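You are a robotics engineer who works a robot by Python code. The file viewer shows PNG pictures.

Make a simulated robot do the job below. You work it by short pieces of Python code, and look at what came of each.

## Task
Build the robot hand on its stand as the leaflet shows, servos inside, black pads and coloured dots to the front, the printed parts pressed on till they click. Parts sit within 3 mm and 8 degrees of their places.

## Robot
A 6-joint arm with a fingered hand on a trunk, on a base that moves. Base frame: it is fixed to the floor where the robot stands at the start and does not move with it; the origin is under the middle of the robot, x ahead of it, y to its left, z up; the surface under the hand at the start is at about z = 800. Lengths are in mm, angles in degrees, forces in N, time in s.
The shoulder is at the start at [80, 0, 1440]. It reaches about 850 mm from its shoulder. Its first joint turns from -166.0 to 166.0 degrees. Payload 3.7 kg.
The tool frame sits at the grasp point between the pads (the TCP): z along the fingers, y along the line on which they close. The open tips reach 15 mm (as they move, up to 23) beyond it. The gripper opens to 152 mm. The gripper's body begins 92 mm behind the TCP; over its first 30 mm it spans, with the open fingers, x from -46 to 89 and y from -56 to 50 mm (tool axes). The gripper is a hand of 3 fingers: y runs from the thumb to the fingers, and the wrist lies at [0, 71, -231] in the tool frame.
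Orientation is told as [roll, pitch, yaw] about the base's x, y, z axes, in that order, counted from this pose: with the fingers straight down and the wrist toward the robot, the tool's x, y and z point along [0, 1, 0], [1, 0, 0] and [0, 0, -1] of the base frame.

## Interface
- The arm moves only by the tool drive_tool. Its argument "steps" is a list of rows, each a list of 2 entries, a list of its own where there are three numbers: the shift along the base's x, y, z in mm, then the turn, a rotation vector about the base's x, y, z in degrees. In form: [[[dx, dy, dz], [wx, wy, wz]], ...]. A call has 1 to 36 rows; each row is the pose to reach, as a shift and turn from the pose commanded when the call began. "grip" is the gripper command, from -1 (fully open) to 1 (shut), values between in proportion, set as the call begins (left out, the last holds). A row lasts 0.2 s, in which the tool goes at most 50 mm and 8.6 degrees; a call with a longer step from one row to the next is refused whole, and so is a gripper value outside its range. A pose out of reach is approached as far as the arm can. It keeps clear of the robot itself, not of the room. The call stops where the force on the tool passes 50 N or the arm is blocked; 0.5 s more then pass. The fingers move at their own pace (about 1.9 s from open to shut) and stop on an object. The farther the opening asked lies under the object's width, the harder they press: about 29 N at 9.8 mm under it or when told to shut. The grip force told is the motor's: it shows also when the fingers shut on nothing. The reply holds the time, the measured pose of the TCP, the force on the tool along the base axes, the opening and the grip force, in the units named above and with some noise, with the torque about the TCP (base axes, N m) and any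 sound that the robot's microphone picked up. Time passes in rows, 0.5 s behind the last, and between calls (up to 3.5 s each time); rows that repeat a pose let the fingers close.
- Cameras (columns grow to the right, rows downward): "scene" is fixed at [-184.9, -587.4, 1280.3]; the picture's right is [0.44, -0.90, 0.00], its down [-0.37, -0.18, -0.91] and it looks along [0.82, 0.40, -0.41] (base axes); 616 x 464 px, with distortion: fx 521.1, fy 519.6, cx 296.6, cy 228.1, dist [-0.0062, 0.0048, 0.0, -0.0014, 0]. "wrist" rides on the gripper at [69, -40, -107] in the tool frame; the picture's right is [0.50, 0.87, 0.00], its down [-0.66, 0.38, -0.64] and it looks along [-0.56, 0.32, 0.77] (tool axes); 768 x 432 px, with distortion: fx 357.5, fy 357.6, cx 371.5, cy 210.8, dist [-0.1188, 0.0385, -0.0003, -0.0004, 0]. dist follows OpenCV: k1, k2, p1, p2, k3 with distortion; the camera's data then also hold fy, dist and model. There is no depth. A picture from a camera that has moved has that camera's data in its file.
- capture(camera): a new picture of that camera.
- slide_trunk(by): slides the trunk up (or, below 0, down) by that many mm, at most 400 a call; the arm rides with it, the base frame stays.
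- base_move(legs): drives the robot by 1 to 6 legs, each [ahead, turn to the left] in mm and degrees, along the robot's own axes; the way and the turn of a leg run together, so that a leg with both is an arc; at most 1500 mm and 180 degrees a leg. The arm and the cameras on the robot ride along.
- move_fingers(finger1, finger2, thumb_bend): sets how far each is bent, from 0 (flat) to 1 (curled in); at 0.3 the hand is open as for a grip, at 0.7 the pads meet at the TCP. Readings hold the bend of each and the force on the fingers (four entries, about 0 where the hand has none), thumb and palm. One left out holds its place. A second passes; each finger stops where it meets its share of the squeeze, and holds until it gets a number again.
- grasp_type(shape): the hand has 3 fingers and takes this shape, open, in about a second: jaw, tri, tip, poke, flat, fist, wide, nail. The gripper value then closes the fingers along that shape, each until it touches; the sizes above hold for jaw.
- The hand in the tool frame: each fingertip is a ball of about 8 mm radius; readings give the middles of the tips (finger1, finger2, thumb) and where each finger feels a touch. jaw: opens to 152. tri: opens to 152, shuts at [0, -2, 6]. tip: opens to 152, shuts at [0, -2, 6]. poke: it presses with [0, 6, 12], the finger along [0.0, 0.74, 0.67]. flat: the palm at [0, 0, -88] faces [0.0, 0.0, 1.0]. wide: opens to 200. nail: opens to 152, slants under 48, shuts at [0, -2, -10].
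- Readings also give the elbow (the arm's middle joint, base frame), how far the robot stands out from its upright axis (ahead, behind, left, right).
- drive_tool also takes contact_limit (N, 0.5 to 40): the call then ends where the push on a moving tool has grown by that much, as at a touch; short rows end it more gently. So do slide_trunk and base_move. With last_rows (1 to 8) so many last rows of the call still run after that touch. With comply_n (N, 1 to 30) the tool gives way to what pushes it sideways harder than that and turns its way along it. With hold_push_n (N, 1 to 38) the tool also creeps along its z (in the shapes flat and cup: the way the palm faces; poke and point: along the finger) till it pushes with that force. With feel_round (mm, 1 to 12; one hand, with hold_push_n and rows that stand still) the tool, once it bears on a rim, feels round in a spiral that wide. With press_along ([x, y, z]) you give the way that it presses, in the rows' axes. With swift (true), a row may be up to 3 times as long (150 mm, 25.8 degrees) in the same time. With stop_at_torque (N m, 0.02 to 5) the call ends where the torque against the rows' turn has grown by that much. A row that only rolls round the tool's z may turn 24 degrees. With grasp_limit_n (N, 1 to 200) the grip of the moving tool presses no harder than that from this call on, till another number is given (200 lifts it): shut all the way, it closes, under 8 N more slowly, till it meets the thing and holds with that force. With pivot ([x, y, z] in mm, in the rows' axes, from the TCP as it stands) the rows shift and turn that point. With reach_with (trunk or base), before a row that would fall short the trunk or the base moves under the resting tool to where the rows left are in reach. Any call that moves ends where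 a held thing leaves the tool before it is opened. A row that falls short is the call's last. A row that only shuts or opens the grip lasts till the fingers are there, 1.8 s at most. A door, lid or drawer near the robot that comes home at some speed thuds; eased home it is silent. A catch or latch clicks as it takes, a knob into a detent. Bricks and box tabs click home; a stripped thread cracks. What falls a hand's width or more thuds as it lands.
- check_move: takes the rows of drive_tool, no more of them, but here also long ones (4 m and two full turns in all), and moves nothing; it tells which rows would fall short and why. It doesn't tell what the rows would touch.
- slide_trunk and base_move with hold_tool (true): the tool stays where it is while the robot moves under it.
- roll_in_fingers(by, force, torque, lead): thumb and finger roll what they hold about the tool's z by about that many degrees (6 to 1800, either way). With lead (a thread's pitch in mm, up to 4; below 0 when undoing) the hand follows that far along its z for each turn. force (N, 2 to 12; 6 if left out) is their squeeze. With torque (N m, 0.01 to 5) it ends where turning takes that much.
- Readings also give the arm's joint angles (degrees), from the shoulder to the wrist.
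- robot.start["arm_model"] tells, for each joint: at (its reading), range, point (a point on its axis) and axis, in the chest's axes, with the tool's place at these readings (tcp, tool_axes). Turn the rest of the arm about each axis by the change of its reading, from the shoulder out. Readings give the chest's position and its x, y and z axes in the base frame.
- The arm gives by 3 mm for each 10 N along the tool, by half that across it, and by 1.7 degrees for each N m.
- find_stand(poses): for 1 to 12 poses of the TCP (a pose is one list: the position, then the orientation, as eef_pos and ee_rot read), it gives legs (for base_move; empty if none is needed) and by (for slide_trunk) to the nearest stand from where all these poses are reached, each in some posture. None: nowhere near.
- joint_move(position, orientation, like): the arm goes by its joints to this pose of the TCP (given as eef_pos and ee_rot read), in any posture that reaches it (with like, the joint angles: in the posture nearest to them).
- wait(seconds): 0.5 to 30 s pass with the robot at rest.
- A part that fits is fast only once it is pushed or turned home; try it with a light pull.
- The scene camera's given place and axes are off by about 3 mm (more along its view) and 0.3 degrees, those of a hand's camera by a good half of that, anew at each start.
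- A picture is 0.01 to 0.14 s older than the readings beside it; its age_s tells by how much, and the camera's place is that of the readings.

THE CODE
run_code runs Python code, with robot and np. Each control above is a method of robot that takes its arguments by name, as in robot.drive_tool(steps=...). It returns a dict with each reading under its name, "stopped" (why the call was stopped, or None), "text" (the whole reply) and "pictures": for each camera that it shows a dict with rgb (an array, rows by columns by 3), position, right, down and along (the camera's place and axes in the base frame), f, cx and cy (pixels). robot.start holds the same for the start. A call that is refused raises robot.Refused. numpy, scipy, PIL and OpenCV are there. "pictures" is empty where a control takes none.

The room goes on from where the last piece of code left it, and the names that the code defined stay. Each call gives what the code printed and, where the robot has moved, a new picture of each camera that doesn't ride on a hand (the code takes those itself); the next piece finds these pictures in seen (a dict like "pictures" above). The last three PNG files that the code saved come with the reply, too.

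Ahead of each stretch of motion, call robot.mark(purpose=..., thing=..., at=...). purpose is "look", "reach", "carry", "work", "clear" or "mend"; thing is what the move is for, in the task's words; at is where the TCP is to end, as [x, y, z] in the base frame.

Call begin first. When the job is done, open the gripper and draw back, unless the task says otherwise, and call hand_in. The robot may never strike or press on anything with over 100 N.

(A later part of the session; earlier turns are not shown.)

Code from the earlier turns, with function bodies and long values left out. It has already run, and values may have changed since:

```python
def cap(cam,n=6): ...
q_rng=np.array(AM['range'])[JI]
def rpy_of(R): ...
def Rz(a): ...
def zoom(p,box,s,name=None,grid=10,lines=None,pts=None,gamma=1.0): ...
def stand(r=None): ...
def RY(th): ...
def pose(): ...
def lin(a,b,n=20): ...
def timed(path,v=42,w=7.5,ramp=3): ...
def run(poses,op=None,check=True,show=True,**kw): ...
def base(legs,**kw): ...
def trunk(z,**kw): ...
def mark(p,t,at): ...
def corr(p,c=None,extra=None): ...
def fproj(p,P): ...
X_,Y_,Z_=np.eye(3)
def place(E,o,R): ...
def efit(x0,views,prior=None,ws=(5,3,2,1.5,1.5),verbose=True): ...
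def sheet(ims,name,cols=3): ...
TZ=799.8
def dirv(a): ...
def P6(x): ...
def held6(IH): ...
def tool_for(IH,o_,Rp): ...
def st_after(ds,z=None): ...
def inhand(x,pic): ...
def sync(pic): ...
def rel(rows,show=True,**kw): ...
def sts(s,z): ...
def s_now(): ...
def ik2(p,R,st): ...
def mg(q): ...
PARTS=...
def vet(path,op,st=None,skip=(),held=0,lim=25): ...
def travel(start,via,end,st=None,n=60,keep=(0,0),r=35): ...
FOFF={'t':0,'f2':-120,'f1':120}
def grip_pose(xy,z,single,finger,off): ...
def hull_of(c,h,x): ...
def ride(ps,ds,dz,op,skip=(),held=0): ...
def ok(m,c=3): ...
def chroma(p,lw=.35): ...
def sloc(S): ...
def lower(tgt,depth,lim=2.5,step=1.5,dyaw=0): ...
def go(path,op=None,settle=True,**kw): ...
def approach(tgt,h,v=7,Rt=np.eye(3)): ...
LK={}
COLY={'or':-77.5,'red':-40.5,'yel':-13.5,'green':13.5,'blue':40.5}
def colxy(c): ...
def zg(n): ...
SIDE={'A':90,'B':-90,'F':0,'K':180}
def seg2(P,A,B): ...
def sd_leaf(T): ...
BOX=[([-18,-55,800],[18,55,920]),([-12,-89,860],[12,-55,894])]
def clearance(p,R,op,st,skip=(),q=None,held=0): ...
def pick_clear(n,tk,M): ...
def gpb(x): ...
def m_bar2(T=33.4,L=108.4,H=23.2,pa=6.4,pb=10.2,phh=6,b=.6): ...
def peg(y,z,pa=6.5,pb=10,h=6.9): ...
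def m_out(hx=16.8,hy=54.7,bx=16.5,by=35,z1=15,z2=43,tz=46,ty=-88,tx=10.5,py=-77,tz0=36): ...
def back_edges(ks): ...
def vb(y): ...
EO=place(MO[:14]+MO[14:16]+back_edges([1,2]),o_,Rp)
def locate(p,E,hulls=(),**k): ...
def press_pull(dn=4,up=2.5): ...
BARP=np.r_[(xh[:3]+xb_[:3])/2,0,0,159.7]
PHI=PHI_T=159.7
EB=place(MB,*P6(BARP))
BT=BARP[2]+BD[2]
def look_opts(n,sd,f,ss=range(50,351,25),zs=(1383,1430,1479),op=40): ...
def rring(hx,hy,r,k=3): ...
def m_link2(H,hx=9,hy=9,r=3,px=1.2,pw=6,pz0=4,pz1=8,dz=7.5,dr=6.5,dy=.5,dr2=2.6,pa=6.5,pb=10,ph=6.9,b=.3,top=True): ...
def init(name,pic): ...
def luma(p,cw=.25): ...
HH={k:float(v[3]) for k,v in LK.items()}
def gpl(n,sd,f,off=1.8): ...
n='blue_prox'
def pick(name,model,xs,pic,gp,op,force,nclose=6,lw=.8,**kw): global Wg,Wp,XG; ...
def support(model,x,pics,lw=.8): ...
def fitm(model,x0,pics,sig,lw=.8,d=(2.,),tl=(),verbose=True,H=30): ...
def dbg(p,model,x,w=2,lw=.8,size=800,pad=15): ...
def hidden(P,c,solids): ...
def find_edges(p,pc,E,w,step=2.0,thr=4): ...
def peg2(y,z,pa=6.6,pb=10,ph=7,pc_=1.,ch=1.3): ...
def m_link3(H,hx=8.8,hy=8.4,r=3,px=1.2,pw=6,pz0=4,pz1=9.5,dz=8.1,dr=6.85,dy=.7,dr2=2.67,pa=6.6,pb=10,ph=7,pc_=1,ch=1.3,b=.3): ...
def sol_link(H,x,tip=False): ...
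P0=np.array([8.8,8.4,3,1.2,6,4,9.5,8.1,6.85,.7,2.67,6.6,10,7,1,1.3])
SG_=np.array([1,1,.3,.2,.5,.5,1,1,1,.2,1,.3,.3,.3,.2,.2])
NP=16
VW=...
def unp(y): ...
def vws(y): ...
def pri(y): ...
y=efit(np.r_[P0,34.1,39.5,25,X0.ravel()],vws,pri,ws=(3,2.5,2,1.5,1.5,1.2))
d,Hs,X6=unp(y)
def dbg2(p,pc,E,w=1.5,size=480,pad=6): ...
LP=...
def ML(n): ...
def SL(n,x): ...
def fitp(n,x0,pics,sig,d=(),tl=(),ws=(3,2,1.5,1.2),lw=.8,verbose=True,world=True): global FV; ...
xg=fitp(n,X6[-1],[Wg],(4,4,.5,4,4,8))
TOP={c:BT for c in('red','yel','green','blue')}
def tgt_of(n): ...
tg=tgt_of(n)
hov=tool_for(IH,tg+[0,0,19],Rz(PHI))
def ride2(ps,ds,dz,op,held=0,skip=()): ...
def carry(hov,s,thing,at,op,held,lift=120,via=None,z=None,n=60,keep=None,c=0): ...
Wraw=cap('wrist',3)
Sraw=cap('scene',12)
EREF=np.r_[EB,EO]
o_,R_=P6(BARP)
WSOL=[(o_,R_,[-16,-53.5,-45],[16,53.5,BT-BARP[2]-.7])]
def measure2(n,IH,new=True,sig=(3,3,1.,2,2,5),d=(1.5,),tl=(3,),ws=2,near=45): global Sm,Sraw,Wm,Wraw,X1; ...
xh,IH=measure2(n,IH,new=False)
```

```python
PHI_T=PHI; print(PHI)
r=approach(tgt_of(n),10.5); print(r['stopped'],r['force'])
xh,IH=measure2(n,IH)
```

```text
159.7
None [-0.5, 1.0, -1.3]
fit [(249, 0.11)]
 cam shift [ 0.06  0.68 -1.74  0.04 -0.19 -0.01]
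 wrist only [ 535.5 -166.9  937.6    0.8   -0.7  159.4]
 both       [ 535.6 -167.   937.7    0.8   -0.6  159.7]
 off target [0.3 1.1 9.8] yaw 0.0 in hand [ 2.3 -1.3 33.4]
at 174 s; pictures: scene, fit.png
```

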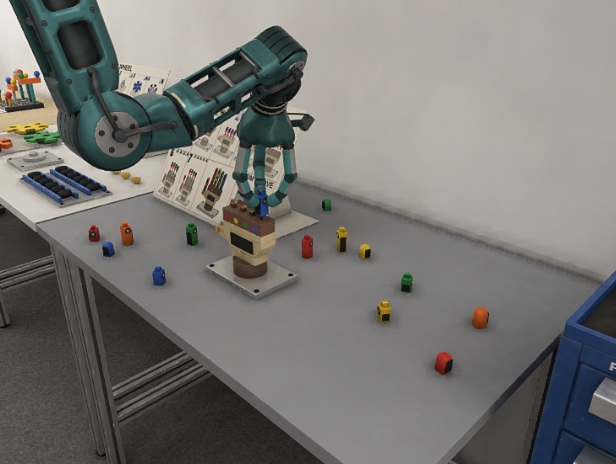

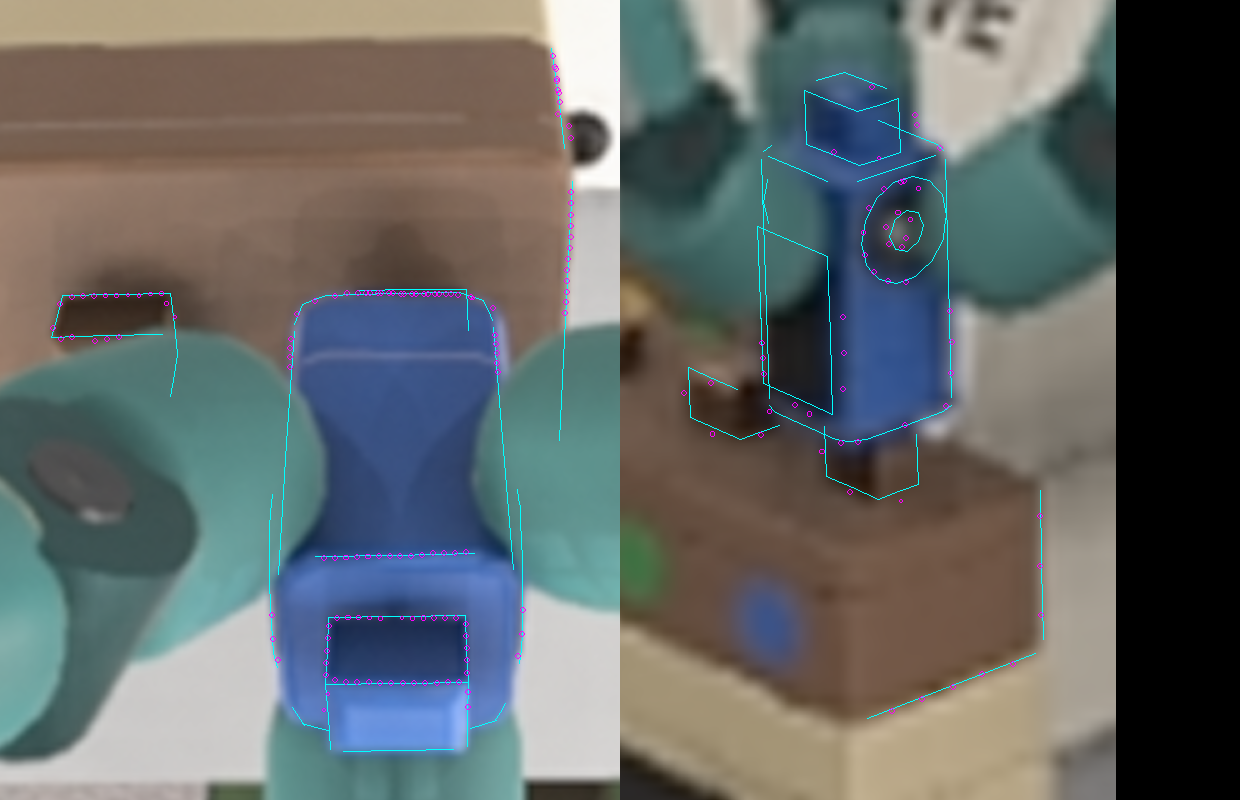

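```python
mark('work','blue proximal link',pose()[0]+tgt_of(n)-xh[:3])
got,r=lower(tgt_of(n),3,lim=5)
```

```text
t 177.0 pos [534.3, -170.6, 963.5] rot [-5.2, -1.9, -141.5] F [0.7, 0.1, 1.0] T [0.0, -0.02, 0.05] w 17.4 gf 12.1 ff [11.4, 9.7, 0.0, 0.0, 11.4, 0.0] stop stopped in row 10: the force on the tool changed by as much as was asked; the commanded pose now lies on the row's line, as far along as the tool got
   >> ['touch: [[10.2, 4.4, 6.3], [-8.4, 4.9, 6.5], [1.4, -10.2, 6.4]]', "joints allow a turn about the tool's z of: [40.0, -30.0]", 'heard: snap', "stopped in row 10: the force on the tool changed by as much as was asked; the commanded pose now lies on the row's line, as far along as the tool got"]
below rim by -2.4
at 177 s; pictures: scene
```

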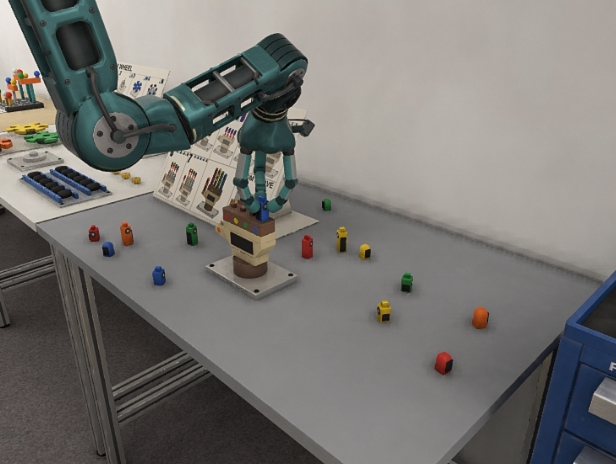

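```python
f,r=press_pull()
xh,IH=measure2(n,IH,sig=(3,3,2,2,2,5))
```

```text
t 178.9 pos [535.6, -170.2, 962.0] rot [-5.3, -1.9, -141.5] F [-0.2, -0.4, -6.7] T [-0.02, 0.0, -0.01] w 17.6 gf 11.7 ff [10.3, 7.6, 0.0, 0.0, 10.8, 0.0] stop None
   >> ['mean force: [0.67, 0.58, -6.21]', 'touch: [[9.2, 4.7, 5.7], [-8.6, 5.4, 5.7], [0.5, -10.0, 6.0]]', "joints allow a turn about the tool's z of: [40.0, -30.0]"]
pull force -6.21 rose -1.5
fit [(230, 0.13)]
 cam shift [ 0.14  0.13  0.3   0.22 -0.08 -0.09]
 wrist only [ 534.8 -167.7  928.     0.8   -0.2  159.9]
 both       [ 534.9 -167.8  928.1    0.6   -0.2  160.4]
 off target [-0.4  0.3  0.2] yaw 0.7 in hand [ 2.2 -1.  33.9]
at 179 s; pictures: scene, fit.png
```

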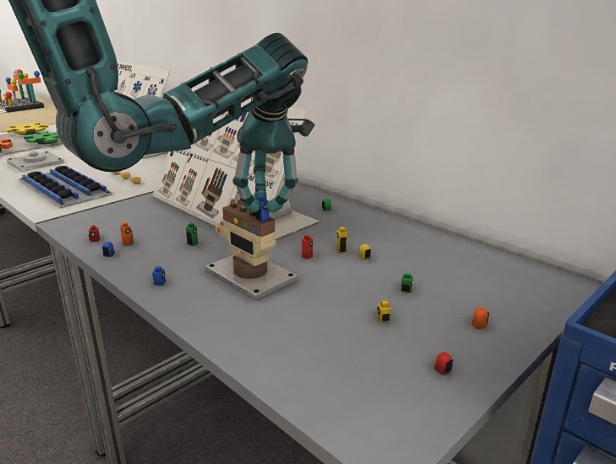

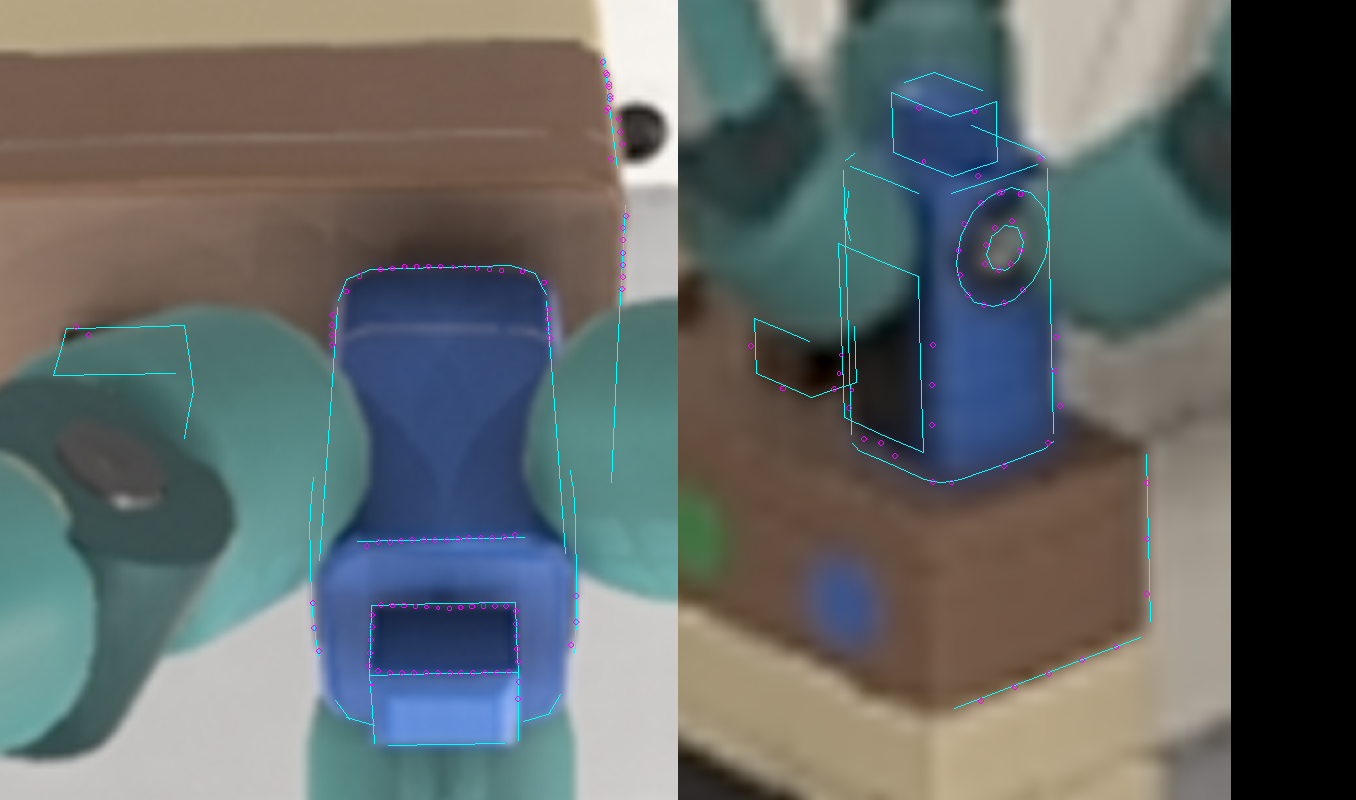

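```python
PLACED={}
def register(n,x=None):
    global EREF,WSOL
    c=n.split('_')[0]; t=tgt_of(n); x=np.r_[t,0,0,PHI]; H=HH[n]; PLACED[n]=x
    mid=(EREF[:,0]+EREF[:,1])/2; L=(mid-t)@Rz(PHI); EREF=EREF[~((np.abs(L[:,0])<4.5)&(np.abs(L[:,1])<6)&(L[:,2]>-.5)&(L[:,2]<10))]
    EREF=np.r_[EREF,place(ML(n),*P6(x))]; WSOL=WSOL+SL(n,x); y=COLY[c]
    BOX.append(([-9.2,y-9.3,t[2]],[10,y+9.3,t[2]+H]))
    if 'tip' not in n: BOX.append(([-3.4,y-5,t[2]+H],[3.4,y+5,t[2]+H+8.3]))
    TOP[c]=t[2]+H
register(n)
def look_opts(n,sd,f,ss=range(-75,351,25),zs=(1430,1479),op=40):
    tk=LK[n][2]+SIDE[sd]+FOFF[f]; tp=PHI+SIDE[sd]+FOFF[f]; c_=n.split('_')[0]; zgr=18 if 'tip' in n else HH[n]-1
    zb=TOP.get(c_,883)
    print(n,sd,f,round(tk),round(tp)); print('          ',' '.join('%4d   '%s for s in ss))
    for z in zs:
        o=[];o2=[]
        for s in ss:
            st=sts(s,z); m=99;c=99;w=''
            for dz in(0,42):
                p=np.r_[LK[n][:2],800+zgr+dz]; q=ik2(p,RY(tk),st); m=min(m,mg(q))
                if q is not None:
                    cl=clearance(p,RY(tk),op,st,(n,),q); cl.pop('table'); k=min(cl,key=cl.get)
                    if cl[k]<c: c=cl[k];w=k
            o.append('%3d/%2d%s'%(m,c,w[:1]) if m>0 else '   .   ')
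            m=min(mg(ik2(np.r_[colxy(c_),zb+zgr+dz],RY(tp),st)) for dz in(0,30)); o2.append('%3d    '%m if m>0 else '   .   ')
        print(z,'pick ',' '.join(o)); print(z,'place',' '.join(o2))
look_opts('green_prox','B','t',range(-75,226,25)); look_opts('green_prox','B','f2',range(-75,226,25)); look_opts('yel_prox','B','f2',range(-75,226,25)); look_opts('yel_prox','B','t',range(-75,226,25)); look_opts('red_prox','B','t',range(-75,226,25)); look_opts('red_prox','B','f2',range(-75,226,25))
```

```text
green_prox B t 88 70
            -75     -50     -25       0      25      50      75     100     125     150     175     200     225   
1430 pick     .       .       .       .     16/52l  28/52l  27/52l  27/52l  26/52l  27/52l  25/52l  22/52l  19/52l
1430 place  11       8       5       3       1        .       .       .       .       .       .       .       .   
1479 pick     .       .       .       .       .       .     17/52l  28/52l  33/52l  29/52l  26/52l  22/52l  19/52l
1479 place  18      15      12      10       8       6       5       4       3       2       2       2       3    
green_prox B f2 -32 -50
            -75     -50     -25       0      25      50      75     100     125     150     175     200     225   
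1430 pick     .       .     14/42b  26/42b  34/42b  38/42b  35/42b  32/42b  29/42b  27/42b  25/42b  23/42b  21/42b
1430 place  28      27      26      24      21      19      18      16      15      12       8       4       1    
1479 pick     .       .       .       .     11/42b  22/42b  30/42b  33/42b  30/42b  27/42b  25/42b  23/42b  21/42b
1479 place  32      32      31      31      28      24      20      16      13       9       5       1        .   
yel_prox B f2 9 -50
            -75     -50     -25       0      25      50      75     100     125     150     175     200     225   
1430 pick     .       .       .       .       .       .       .     18/ 8y  29/ 8y  27/ 8y  26/ 8y  25/ 8y  24/ 8y
1430 place  31      27      25      22      20      18      16      14      12      10       9       7       4    
1479 pick     .       .       .       .       .       .       .       .      6/ 8y  23/ 8y  31/ 8y  30/ 8y  26/ 8y
1479 place  35      35      33      31      28      26      22      18      15      11       8       4       1    
yel_prox B t 129 70
            -75     -50     -25       0      25      50      75     100     125     150     175     200     225   
1430 pick     .       .       .       .       .       .       .       .       .       .       .       .       .   
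1430 place  12       9       6       4       2       1       0        .       .       .       .       .       .   
1479 pick     .       .       .       .       .       .       .       .       .       .       .       .       .   
1479 place  20      16      13      11       9       8       7       6       5       5       5       6       3    
red_prox B t -87 70
            -75     -50     -25       0      25      50      75     100     125     150     175     200     225   
1430 pick     .       .       .       .       .       .     13/29y  27/29y  27/29y  24/29y  22/29y  19/29y  17/29y
1430 place  15      12       9       7       5       4       3       2       1       1       1       2       3    
1479 pick     .       .       .       .       .       .       .       .     16/29y  28/29y  30/29y  28/29y  24/29y
1479 place  23      19      17      14      13      11      10      10       9       9      10       8       4    
red_prox B f2 -207 -50
            -75     -50     -25       0      25      50      75     100     125     150     175     200     225   
1430 pick     .       .       .       .       .       .       .       .       .       .       .       .       .   
1430 place  31      28      25      22      20      17      15      13      11       9       7       5       3    
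1479 pick     .       .       .       .       .       .       .       .       .       .       .       .       .   
1479 place  39      36      33      31      28      26      23      20      16      13      10       7       4
at 179 s; pictures: none, as the robot has not moved
```

```python
NAME=lambda n:{'or':'orange','yel':'yellow'}.get(n.split('_')[0],n.split('_')[0])+' '+{'prox':'proximal link','mid':'middle link','tip':'fingertip'}[n.split('_')[1]]
def zgrip(n): return 18 if 'tip' in n else HH[n]-1.5
def gpl(n,sd,f,off=.5): return lambda x: grip_pose(x[:2],x[2]+zgrip(n),x[5]+SIDE[sd],f,off)
def next_reach(prev,n,sd,f,s=None,z=None,op=40,rise=42,via=None,keep=None,h=42,oprel=None,hov=None,dry=False,c=3):
    """let go, rise and go on to the hover over the next part"""
    ds=0 if s is None else s-s_now(); dz=0 if z is None else z-stand()[3]
    if hov is None: g=gpl(n,sd,f)(np.r_[LK[n][:2],TZ,0,0,LK[n][2]]); hov=(g[0]+[0,0,h],g[1])
    pre=(hov[0]-dirv(stand()[2])*ds-[0,0,dz],hov[1]); p,R=pose(); up=p+[0,0,rise]
    via=via or (lambda p,q:[q+[0,0,max(25,.75*(p[2]-q[2]))]+(p-q)*[.3,.3,0]])
    path=travel((up,R),[up+[0,0,12]]+via(up,pre[0]),pre,keep=keep or (4,0),n=60,r=45); ok(vet(path,op),c)
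    if ds or dz: assert ride2(pre,ds,dz,op)>10
    if dry: return path
    mark('clear',NAME(prev),up); r=rel([[0,0,-1]]*3+[[0,0,v] for v in(4,14,28,rise)],op=oprel or op); assert not r['stopped']
    mark('reach',NAME(n),hov[0]); go(path,op=op,settle=not(ds or dz),w=8)
    if dz>0: trunk(z)
    if ds: base([[ds,0]])
    if dz<0: trunk(z)
    return cap('wrist',3)
def first_fit(n,W):
    x=fitp(n,np.r_[LK[n][:2],TZ,0,0,LK[n][2]],[W],(5,5,.4,.05,.05,12),d=(2,4),ws=(5,3,2,1.5,1.2))
    sheet([dbg2(*FV[0],size=700,pad=15),zoom(W,(150,0,600,330),700/330,None,grid=0)],'a.png'); return x
prev=n; n='green_prox'
W=next_reach(prev,n,'B','t'); xs=first_fit(n,W)
```

```text
turn 50 lean 0
vet: joint margin 12, largest joint step 2, {'built': 22, 'green_prox': 25}
t 180.8 pos [534.5, -168.8, 1004.6] rot [-5.2, -1.8, -141.5] F [-0.1, -0.5, 0.0] T [0.02, 0.02, 0.0] w 39.6 gf 0.0 ff [0.0, 0.0, 0.0, 0.0, 0.0, 0.1] stop None
   >> ["joints allow a turn about the tool's z of: [40.0, -20.0]"]
t 183.5 pos [620.2, 51.6, 882.8] rot [0.1, -0.5, -91.7] F [0.5, 0.4, 0.1] T [0.02, -0.02, 0.05] w 39.6 gf 0.0 ff [0.1, 0.0, 0.0, 0.1, 0.1, 0.0] stop None
   >> ["joints allow a turn about the tool's z of: [60.0, -70.0]"]
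 scores [96, 95, 95, 95, 85, 70] [617.7  52.7 799.7   0.1   0.  173.7]
at 183 s; pictures: scene, a.png
```

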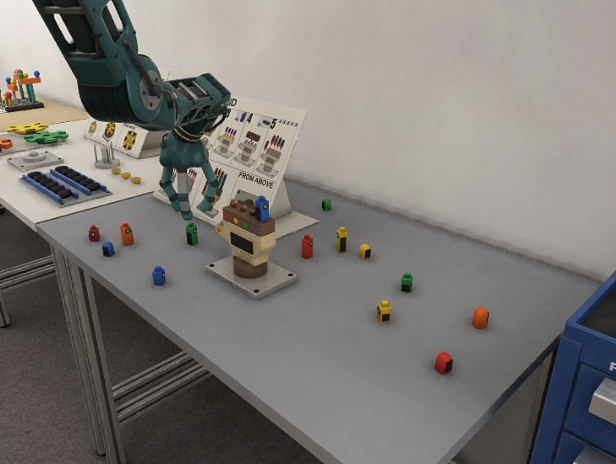

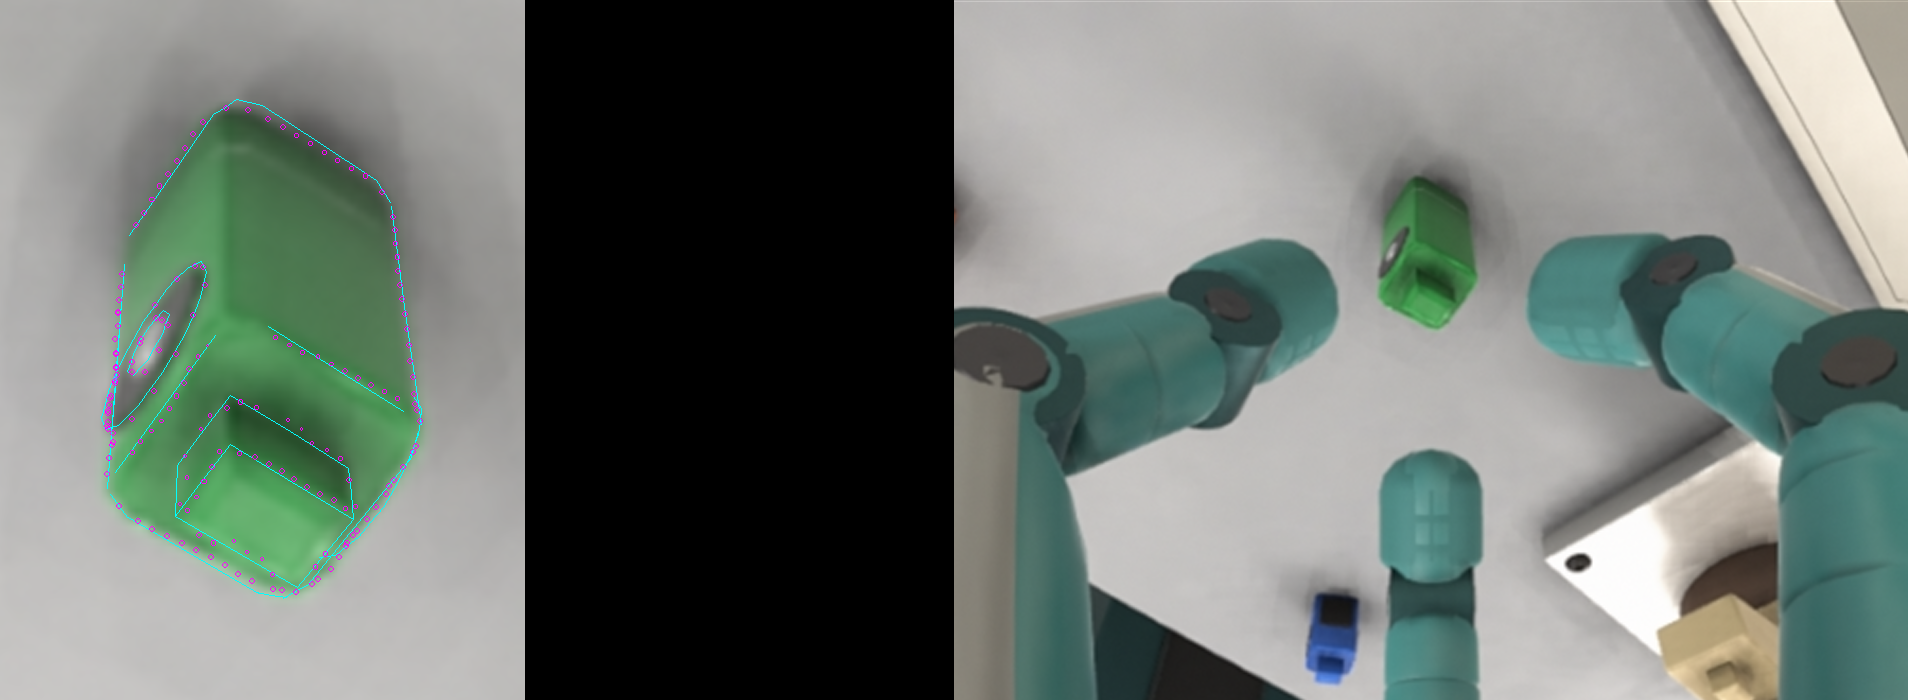

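```python
W29=W; S14=cap('scene',12)
VW+=[('green_prox',W29),('green_prox',S14)]; CP=[chroma(p,.8) for _,p in VW]; PCs=[corr(p) for _,p in VW]
xsS=fitp(n,xs,[S14],(3,3,.2,.05,.05,3))
def pri(y):
    d,Hs,X=unp(y); T=X[:,3:5].copy(); T[7]/=100; return np.r_[(y[:NP]-P0)/SG_,(X[:,2]-TZ)/.3,T.ravel()/.05,(X[0,5]-X[1,5])/3,(X[0,5]-X[2,5])/3,(X[4,5]-X[5,5])/3,(X[8,5]-X[9,5])/3,(X[8,5]-X[3,5])/3]
y=efit(np.r_[y,xs,xsS],vws,pri,ws=(2.5,2,1.5,1.5,1.2))
d,Hs,X6=unp(y); print({k:round(float(v),2) for k,v in d.items()},Hs); print(X6)
V_=vws(y); sheet([dbg2(*V_[k],size=650) for k in(3,8,9)],'a.png',4)
```

```text
scores [63] [614.3  50.9 799.7   0.1   0.  174.5]
fit [(110, 0.19), (76, 0.17), (151, 0.28), (107, 0.22), (110, 0.17), (80, 0.19), (130, 0.2), (79, 0.26), (167, 0.36), (78, 0.13)]
{'hx': 9.09, 'hy': 8.62, 'r': 2.92, 'px': 0.59, 'pw': 7.23, 'pz0': 3.77, 'pz1': 9.52, 'dz': 8.01, 'dr': 6.82, 'dy': 0.69, 'dr2': 2.67, 'pa': 6.6, 'pb': 9.97, 'ph': 7.05, 'pc_': 1.04, 'ch': 1.26} {'blue_prox': np.float64(34.45617229311064), 'green_prox': np.float64(39.93262193461319), 'green_mid': np.float64(25.7650690821401)}
[[ 603.2 -619.5  799.8    0.     0.   105.2]
 [ 602.4 -619.   799.8    0.    -0.   107.9]
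 [ 604.5 -618.2  799.8   -0.    -0.   104.3]
 [ 617.5   53.   799.8   -0.     0.   177.4]
 [ 623.5 -408.7  799.8   -0.     0.   187.1]
 [ 623.3 -408.2  799.8    0.     0.   187.8]
 [ 605.5 -619.2  799.8    0.    -0.   105.7]
 [ 605.1 -623.3  800.    -3.2   -1.5  105.9]
 [ 617.6   52.6  799.7    0.1    0.   174.9]
 [ 614.4   51.   799.8   -0.    -0.   174.8]]
at 183 s; pictures: a.png
```

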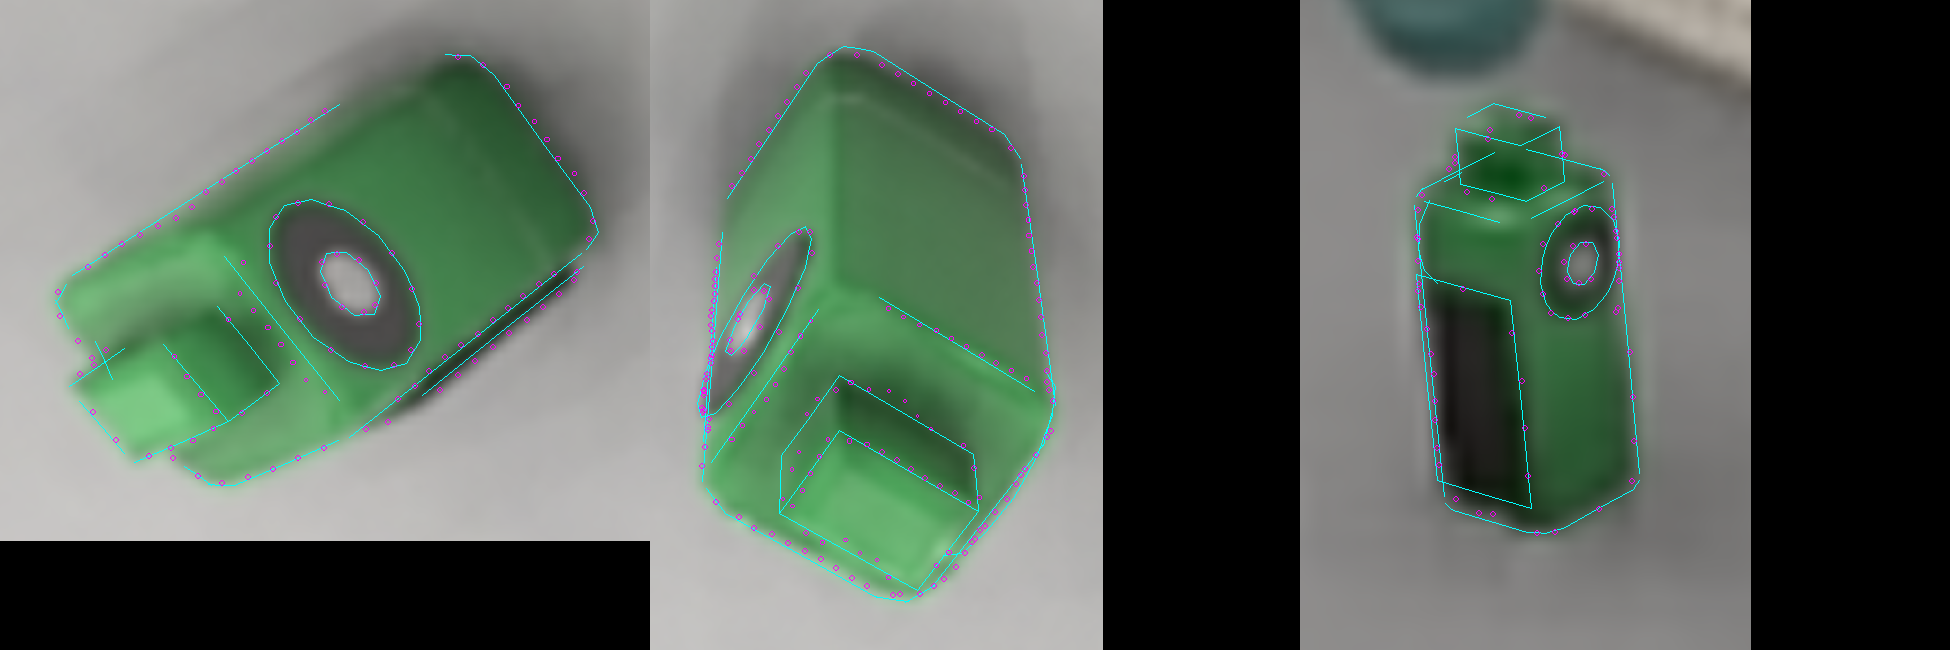

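```python
LP.update(hx=8.95,hy=8.6,dy=.72,dz=8,pw=7); HH['green_prox']=40.
def pick2(n,xs,pic,gp,op=40,force=12,nclose=6,**kw):
    global Wg,Wp,XG,Sg
    sync(pic); g=gp(xs); a=(g[0]+[0,0,17],g[1]); m_=vet(lin(pose(),a,4)+lin(a,g,3),op,skip=(n,)); assert m_[0]>1 and m_[1]>1
    mark('reach',NAME(n),g[0])
    m=(a[0]+[0,0,max(3,.35*(pose()[0][2]-a[0][2]))],a[1])
    r=run(timed(lin(pose(),m)+lin(m,a),v=16,ramp=2)+[a],op=op,show=False,**kw); assert not r['stopped'],r['stopped']
    Wp=W=cap('wrist',3); xs=fitp(n,xs,[W],(4,4,.5,.05,.05,6),d=(1.5,3),ws=(4,3,2,1.5,1.2)); sync(W); g=gp(xs); print('shift',g[0]-pose()[0])
    im=dbg2(*FV[0],size=600,pad=20); im.save('pick.png')
    assert np.linalg.norm((g[0]-pose()[0])[:2])<5 and abs(xs[2]-TZ)<4
    m=(g[0]+[0,0,9],g[1])
    r=run(timed(lin(pose(),m)+lin(m,g),v=7,ramp=1),check=False,show=False,**kw); assert not r['stopped'],r['stopped']
    r=rel([[0,0,0]]*nclose,op=0,grasp_limit_n=force); print(r['fingertips'],r['bend'])
    Wg=cap('wrist',3); Sg=cap('scene',8)
    XG=xh=fitp(n,xs,[Wg],(4,4,.6,4,4,8),d=(1.5,3),tl=(3,6)); I=inhand(xh,Wg); print('held',I[0])
    sheet([im,dbg2(*FV[0],size=600,pad=20)],'pick.png'); PARTS.pop(n,None)
    return I
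IH=pick2(n,X6[8],W29,gpl(n,'B','t'))
```

```text
vet: joint margin 30, largest joint step 2, {'table': 23}
 scores [113, 113, 113, 113, 113, 110] [617.4  52.7 800.7   0.1   0.  173.5]
shift [  0.3   1.6 -16.7]
t 188.1 pos [616.2, 52.2, 836.8] rot [0.1, 0.1, -96.7] F [0.7, 0.6, -0.4] T [-0.01, 0.01, 0.01] w 17.6 gf 12.0 ff [11.2, 8.9, 0.1, 0.0, 9.7, 0.0] stop None
   >> ['mean force: [0.1, 0.08, 0.14]', 'touch: [[10.1, 6.7, 6.1], [-9.8, 8.3, 7.8], [0.2, -8.1, 6.5]]', "joints allow a turn about the tool's z of: [60.0, -40.0]"]
[[15.4, 9.1, 5.7], [-14.7, 9.2, 4.1], [-0.1, -14.0, 4.4]] [0.66, 0.66, 0.66]
 scores [59, 59, 58, 54, 46, 46] [620.   53.9 801.3   2.4  -1.9 176.5]
held [ 2.5 -1.4 36.4]
at 188 s; pictures: scene, pick.png
```

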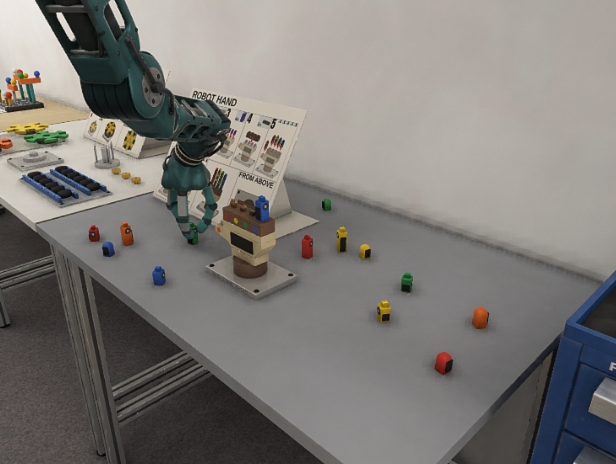

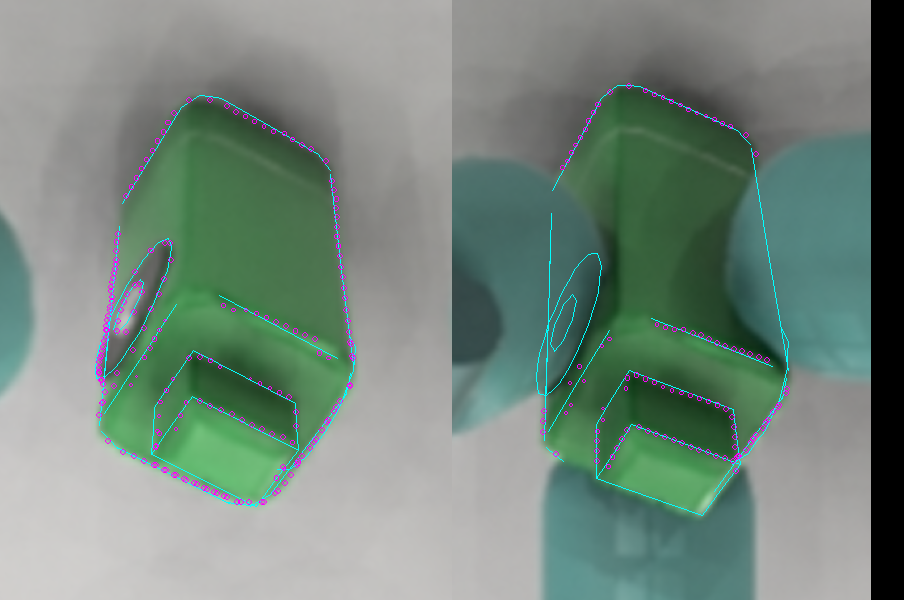

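```python
def place_margins(n,IH,ss,z=1479,h=19):
    hov=tool_for(IH,tgt_of(n)+[0,0,h],Rz(PHI)); print('now s',round(s_now()),hov[0],rpy_of(hov[1]))
    for s in ss:
        qs=[ik2(hov[0]+[0,0,dz],hov[1],sts(s,z)) for dz in(-h-3,0,25)]; print(s,[round(mg(q)) for q in qs],qs[0])
    return hov
hov=place_margins(n,IH,(-25,0,25,50,75,100,125,150)); print(q_rng,stand())
```

```text
now s 99 [ 543.4 -142.   983.4] [  -1.6   -2.5 -113.5]
-25 [19, 15, 11] [ -2.   28.6  68.8  37.7 -95.9  97. ]
0 [17, 13, 9] [ -2.1  23.7  76.9  38.  -98.4  99.2]
25 [15, 11, 7] [  -2.2   19.2   84.2   38.3 -100.5  101. ]
50 [13, 9, 5] [  -2.4   14.9   90.7   38.5 -102.1  102.5]
75 [12, 8, 4] [  -2.5   10.7   96.6   38.8 -103.4  103.7]
100 [11, 7, 3] [  -2.7    6.6  102.1   38.9 -104.4  104.7]
125 [10, 6, 2] [  -2.9    2.5  107.2   39.1 -105.   105.5]
150 [10, 6, 2] [  -3.2   -1.6  111.9   39.1 -105.3  106.1]
[[-164.  164.]
 [ -66.  124.]
 [   2.  147.]
 [-164.  164.]
 [-115.   55.]
 [-172.  172.]] (139.2, -49.1, np.float64(-23.427290939950865), 1476.2)
at 188 s; pictures: none, as the robot has not moved
```

```python
carry(hov,None,NAME(n),hov[0]-[0,0,19],20,IH[0][2],lift=130,via=lambda p,q:[q+[0,0,22]+(p-q)*[.35,.35,0]])
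xh,IH=measure2(n,IH)
```

```text
turn -17 lean 0
vet: joint margin 7, largest joint step 2, {'table': 15, 'built': 4}
t 191.0 pos [543.3, -142.6, 984.3] rot [-1.4, -2.4, -113.4] F [0.2, 0.6, 0.0] T [0.0, -0.04, 0.01] w 17.2 gf 8.3 ff [8.3, 5.7, 0.1, 0.0, 6.3, 0.0] stop None
   >> ['touch: [[9.8, 6.2, 5.5], [-8.3, 8.1, 8.8], [-0.2, -8.1, 6.3]]', "joints allow a turn about the tool's z of: [70.0, -10.0]"]
fit [(209, 0.19)]
 cam shift [-1.3   0.34 -1.3   0.05 -0.17  0.13]
 wrist only [ 547.3 -142.8  947.5   -0.2   -2.   160.8]
 both       [ 547.7 -142.7  948.4   -0.4   -1.5  161.4]
 off target [ 3.1  0.1 20.6] yaw 1.7 in hand [ 4.7 -2.2 34.5]
at 191 s; pictures: scene, fit.png
```

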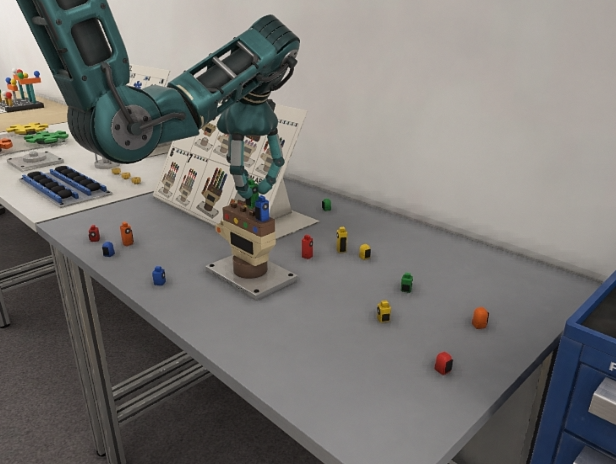

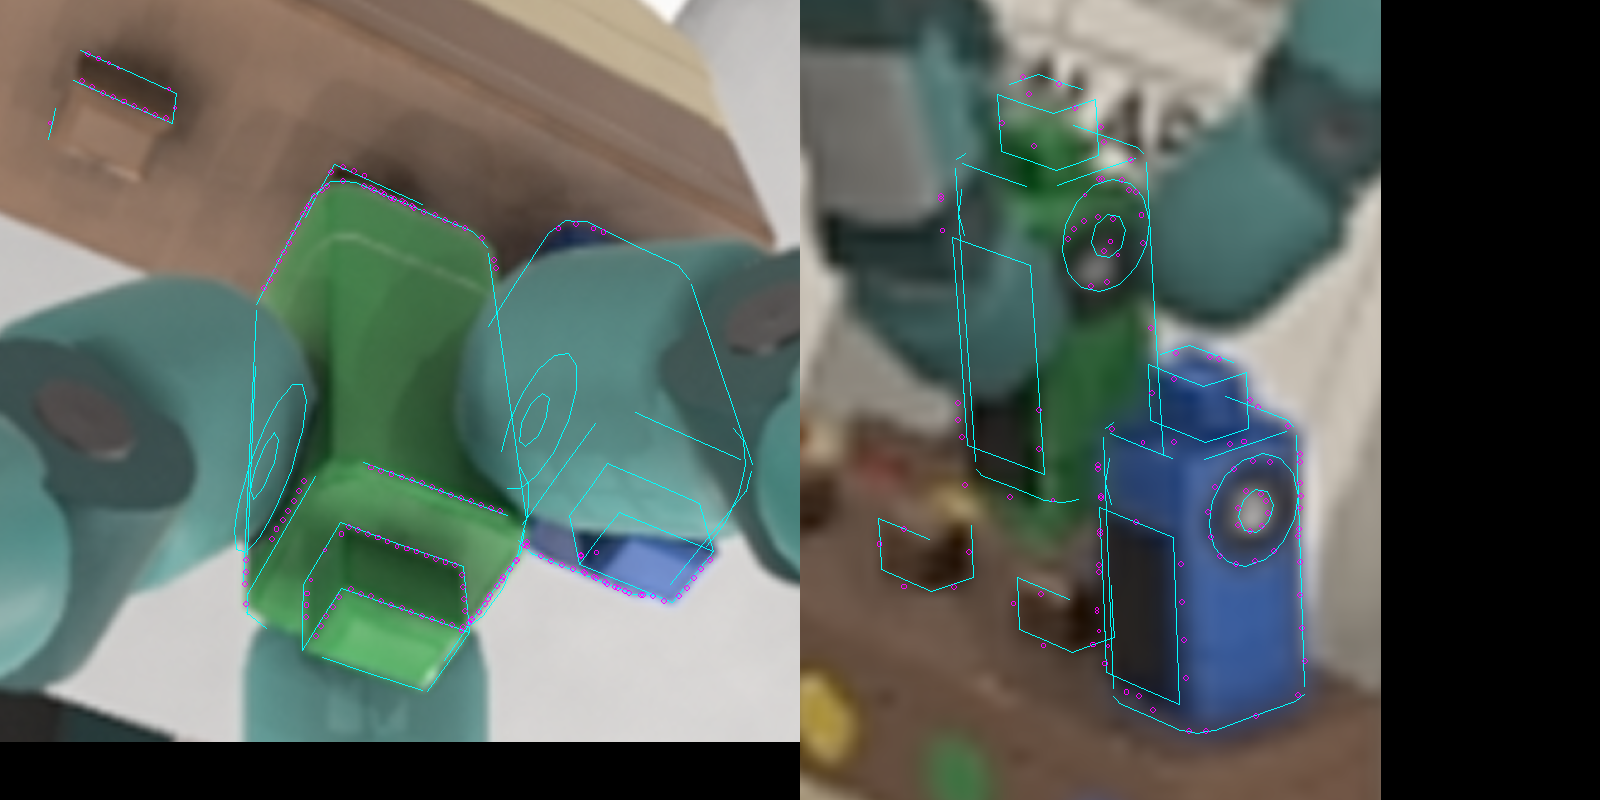

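```python
def score(vws_):
    out=[]
    for p,pc,E in vws_:
        o=find_edges(p,pc,E,1.5)
        if o is None or len(o[0])==0: out.append(0);continue
        i,t,u,nn,wt=o; rr=((fproj(pc,E[i,0]+(E[i,1]-E[i,0])*t[:,None])-u)*nn).sum(1); out.append((wt*np.exp(-.5*(rr/.5)**2)).sum())
    return np.array(out)
def measure2(n,IH,new=True,sig=(3,3,.15,2,2,5),d=(1.5,),tl=(3,),ws=3,near=45,rays=(-2,0,2,4)):
    global Wm,Sm,Wraw,Sraw,X1
    if new: Wraw=cap('wrist',3);Sraw=cap('scene',12)
    W=Wraw;Sm=sloc(Sraw); sync(W); x0=held6(IH); H=HH[n]
    xx=fitp(n,x0,[W],sig,d=d,tl=tl,world=False,verbose=False)
    Wm=locate({**W,'solids':WSOL},EREF,[hull_of([0,0,H/2+(0 if 'tip' in n else 3)],[10,10,H/2+4],xx)]); Wm.pop('solids'); I=inhand(xx,W); sync(Wm); x0=held6(I)
    X1=x1=fitp(n,x0,[Wm],sig,ws=(1.5,1.2),verbose=False); print(' wrist only',x1)
    v=x1[:3]+[0,0,H*.6]-corr(Wm)['position']; v/=np.linalg.norm(v); res=[]
    for t in rays:
        x=fitp(n,x1+np.r_[v*t,0,0,0],[Wm]+[Sm]*ws,(3,3,1,2,2,5),ws=(1.5,1.5,1.2),verbose=False); s_=score(FV[:2]); res.append((s_[1]+.3*s_[0],x,FV,s_))
    print(' along ray',[(round(r[1][2]-x1[2],1),round(r[3][0]),round(r[3][1])) for r in res])
    _,x,F,_=max(res,key=lambda r:r[0]); print(' both      ',x)
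    nr=EREF[np.linalg.norm(EREF[:,0]-x[:3],axis=1)<near]
    sheet([dbg2(F[0][0],F[0][1],np.r_[F[0][2],nr],size=800,pad=10),dbg2(F[1][0],F[1][1],np.r_[F[1][2],nr],size=800,pad=5)],'fit.png')
    print(' off target',x[:3]-tgt_of(n),'yaw',round(x[5]-PHI,1),'in hand',inhand(x,Wm)[0])
    return x,inhand(x,Wm)
XG=fitp(n,np.r_[XG[:2]-[.8,.3],TZ,XG[3:]],[Wg],(4,4,.1,4,4,8),d=(1.5,)); IH=inhand(XG,Wg); print(IH[0])
xh,IH=measure2(n,IH,new=False)
```

```text
scores [55, 55, 55, 55, 42] [619.4  53.7 799.8   2.7  -2.4 175.7]
[ 1.9 -1.1 37.9]
fit [(209, 0.19)]
 cam shift [-1.31  0.35 -1.27  0.04 -0.17  0.12]
 wrist only [ 546.3 -143.   945.2    0.1   -3.   159.8]
 along ray [(np.float64(0.0), 69, 37), (np.float64(0.0), 69, 37), (np.float64(0.1), 69, 37), (np.float64(-3.4), 49, 23)]
 both       [ 546.3 -143.   945.3    0.    -2.9  159.9]
 off target [ 1.6 -0.2 17.4] yaw 0.2 in hand [ 3.5 -1.6 37.7]
at 191 s; pictures: fit.png
```

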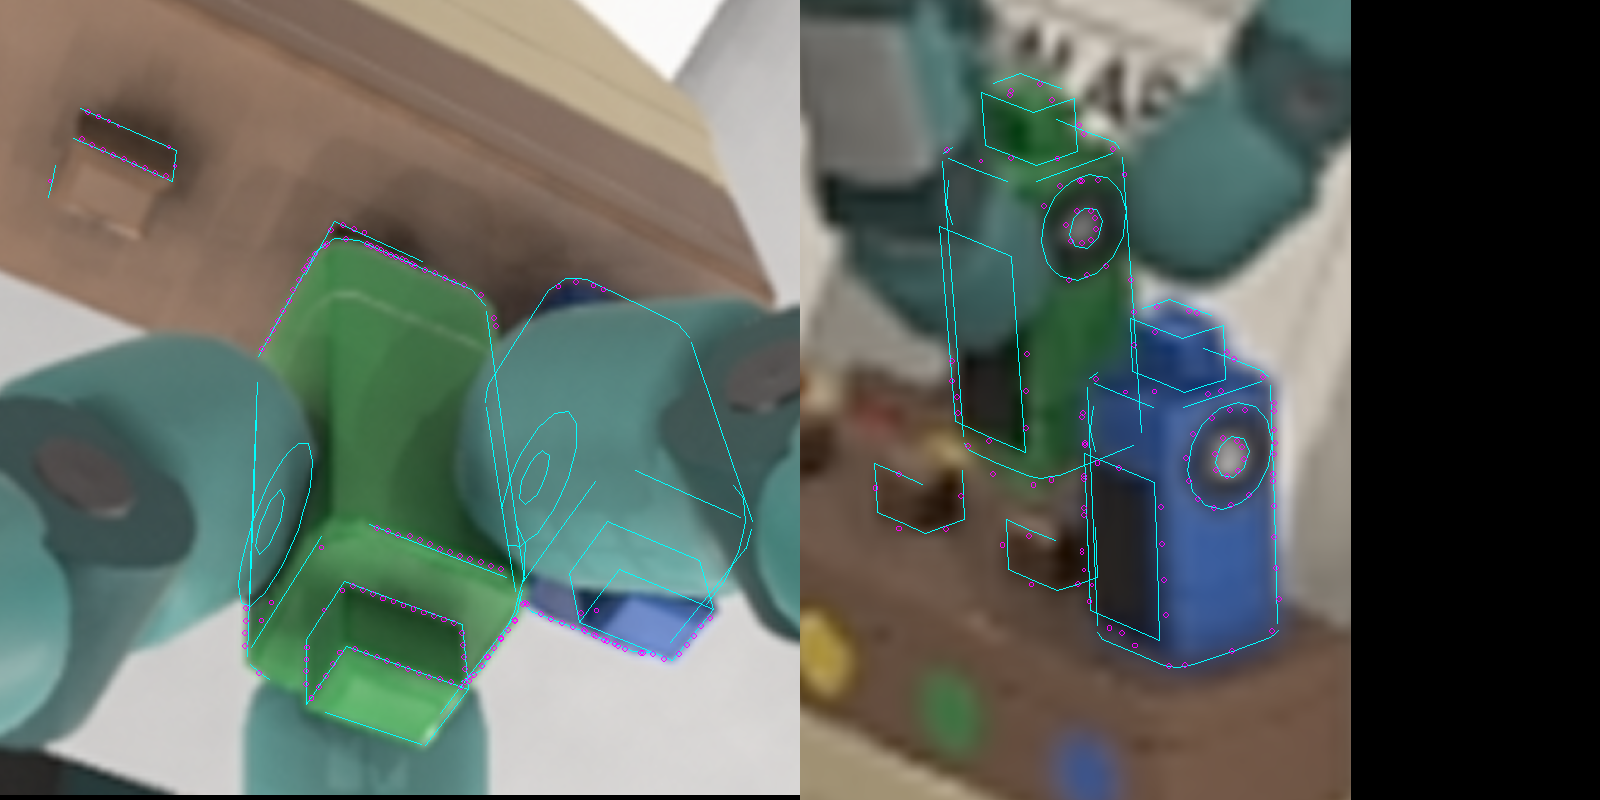

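```python
def appr(n,h=10.5):
    t=tool_for(IH,tgt_of(n)+[0,0,h],Rz(PHI)); b=(t[0]-[0,0,h+1],t[1]); m=vet(lin(pose(),t,3)+lin(t,b,3),20); assert m[0]>1,m
    r=approach(tgt_of(n),h); print(r['stopped'],r['force'])
appr(n); xh,IH=measure2(n,IH)
```

```text
vet: joint margin 6, largest joint step 1, {'built': 1}
None [0.0, -0.2, -1.0]
fit [(242, 0.22)]
 cam shift [-0.48  0.12 -1.56 -0.02 -0.08  0.18]
 wrist only [ 544.8 -141.8  938.8   -0.1    0.1  160.6]
 along ray [(np.float64(0.4), 73, 32), (np.float64(0.2), 72, 33), (np.float64(0.3), 71, 33), (np.float64(-2.8), 53, 18)]
 both       [ 545.  -141.8  939.1   -0.1    0.2  160.3]
 off target [ 0.3  1.  11.2] yaw 0.6 in hand [ 3.7 -1.6 37.3]
at 192 s; pictures: scene, fit.png
```

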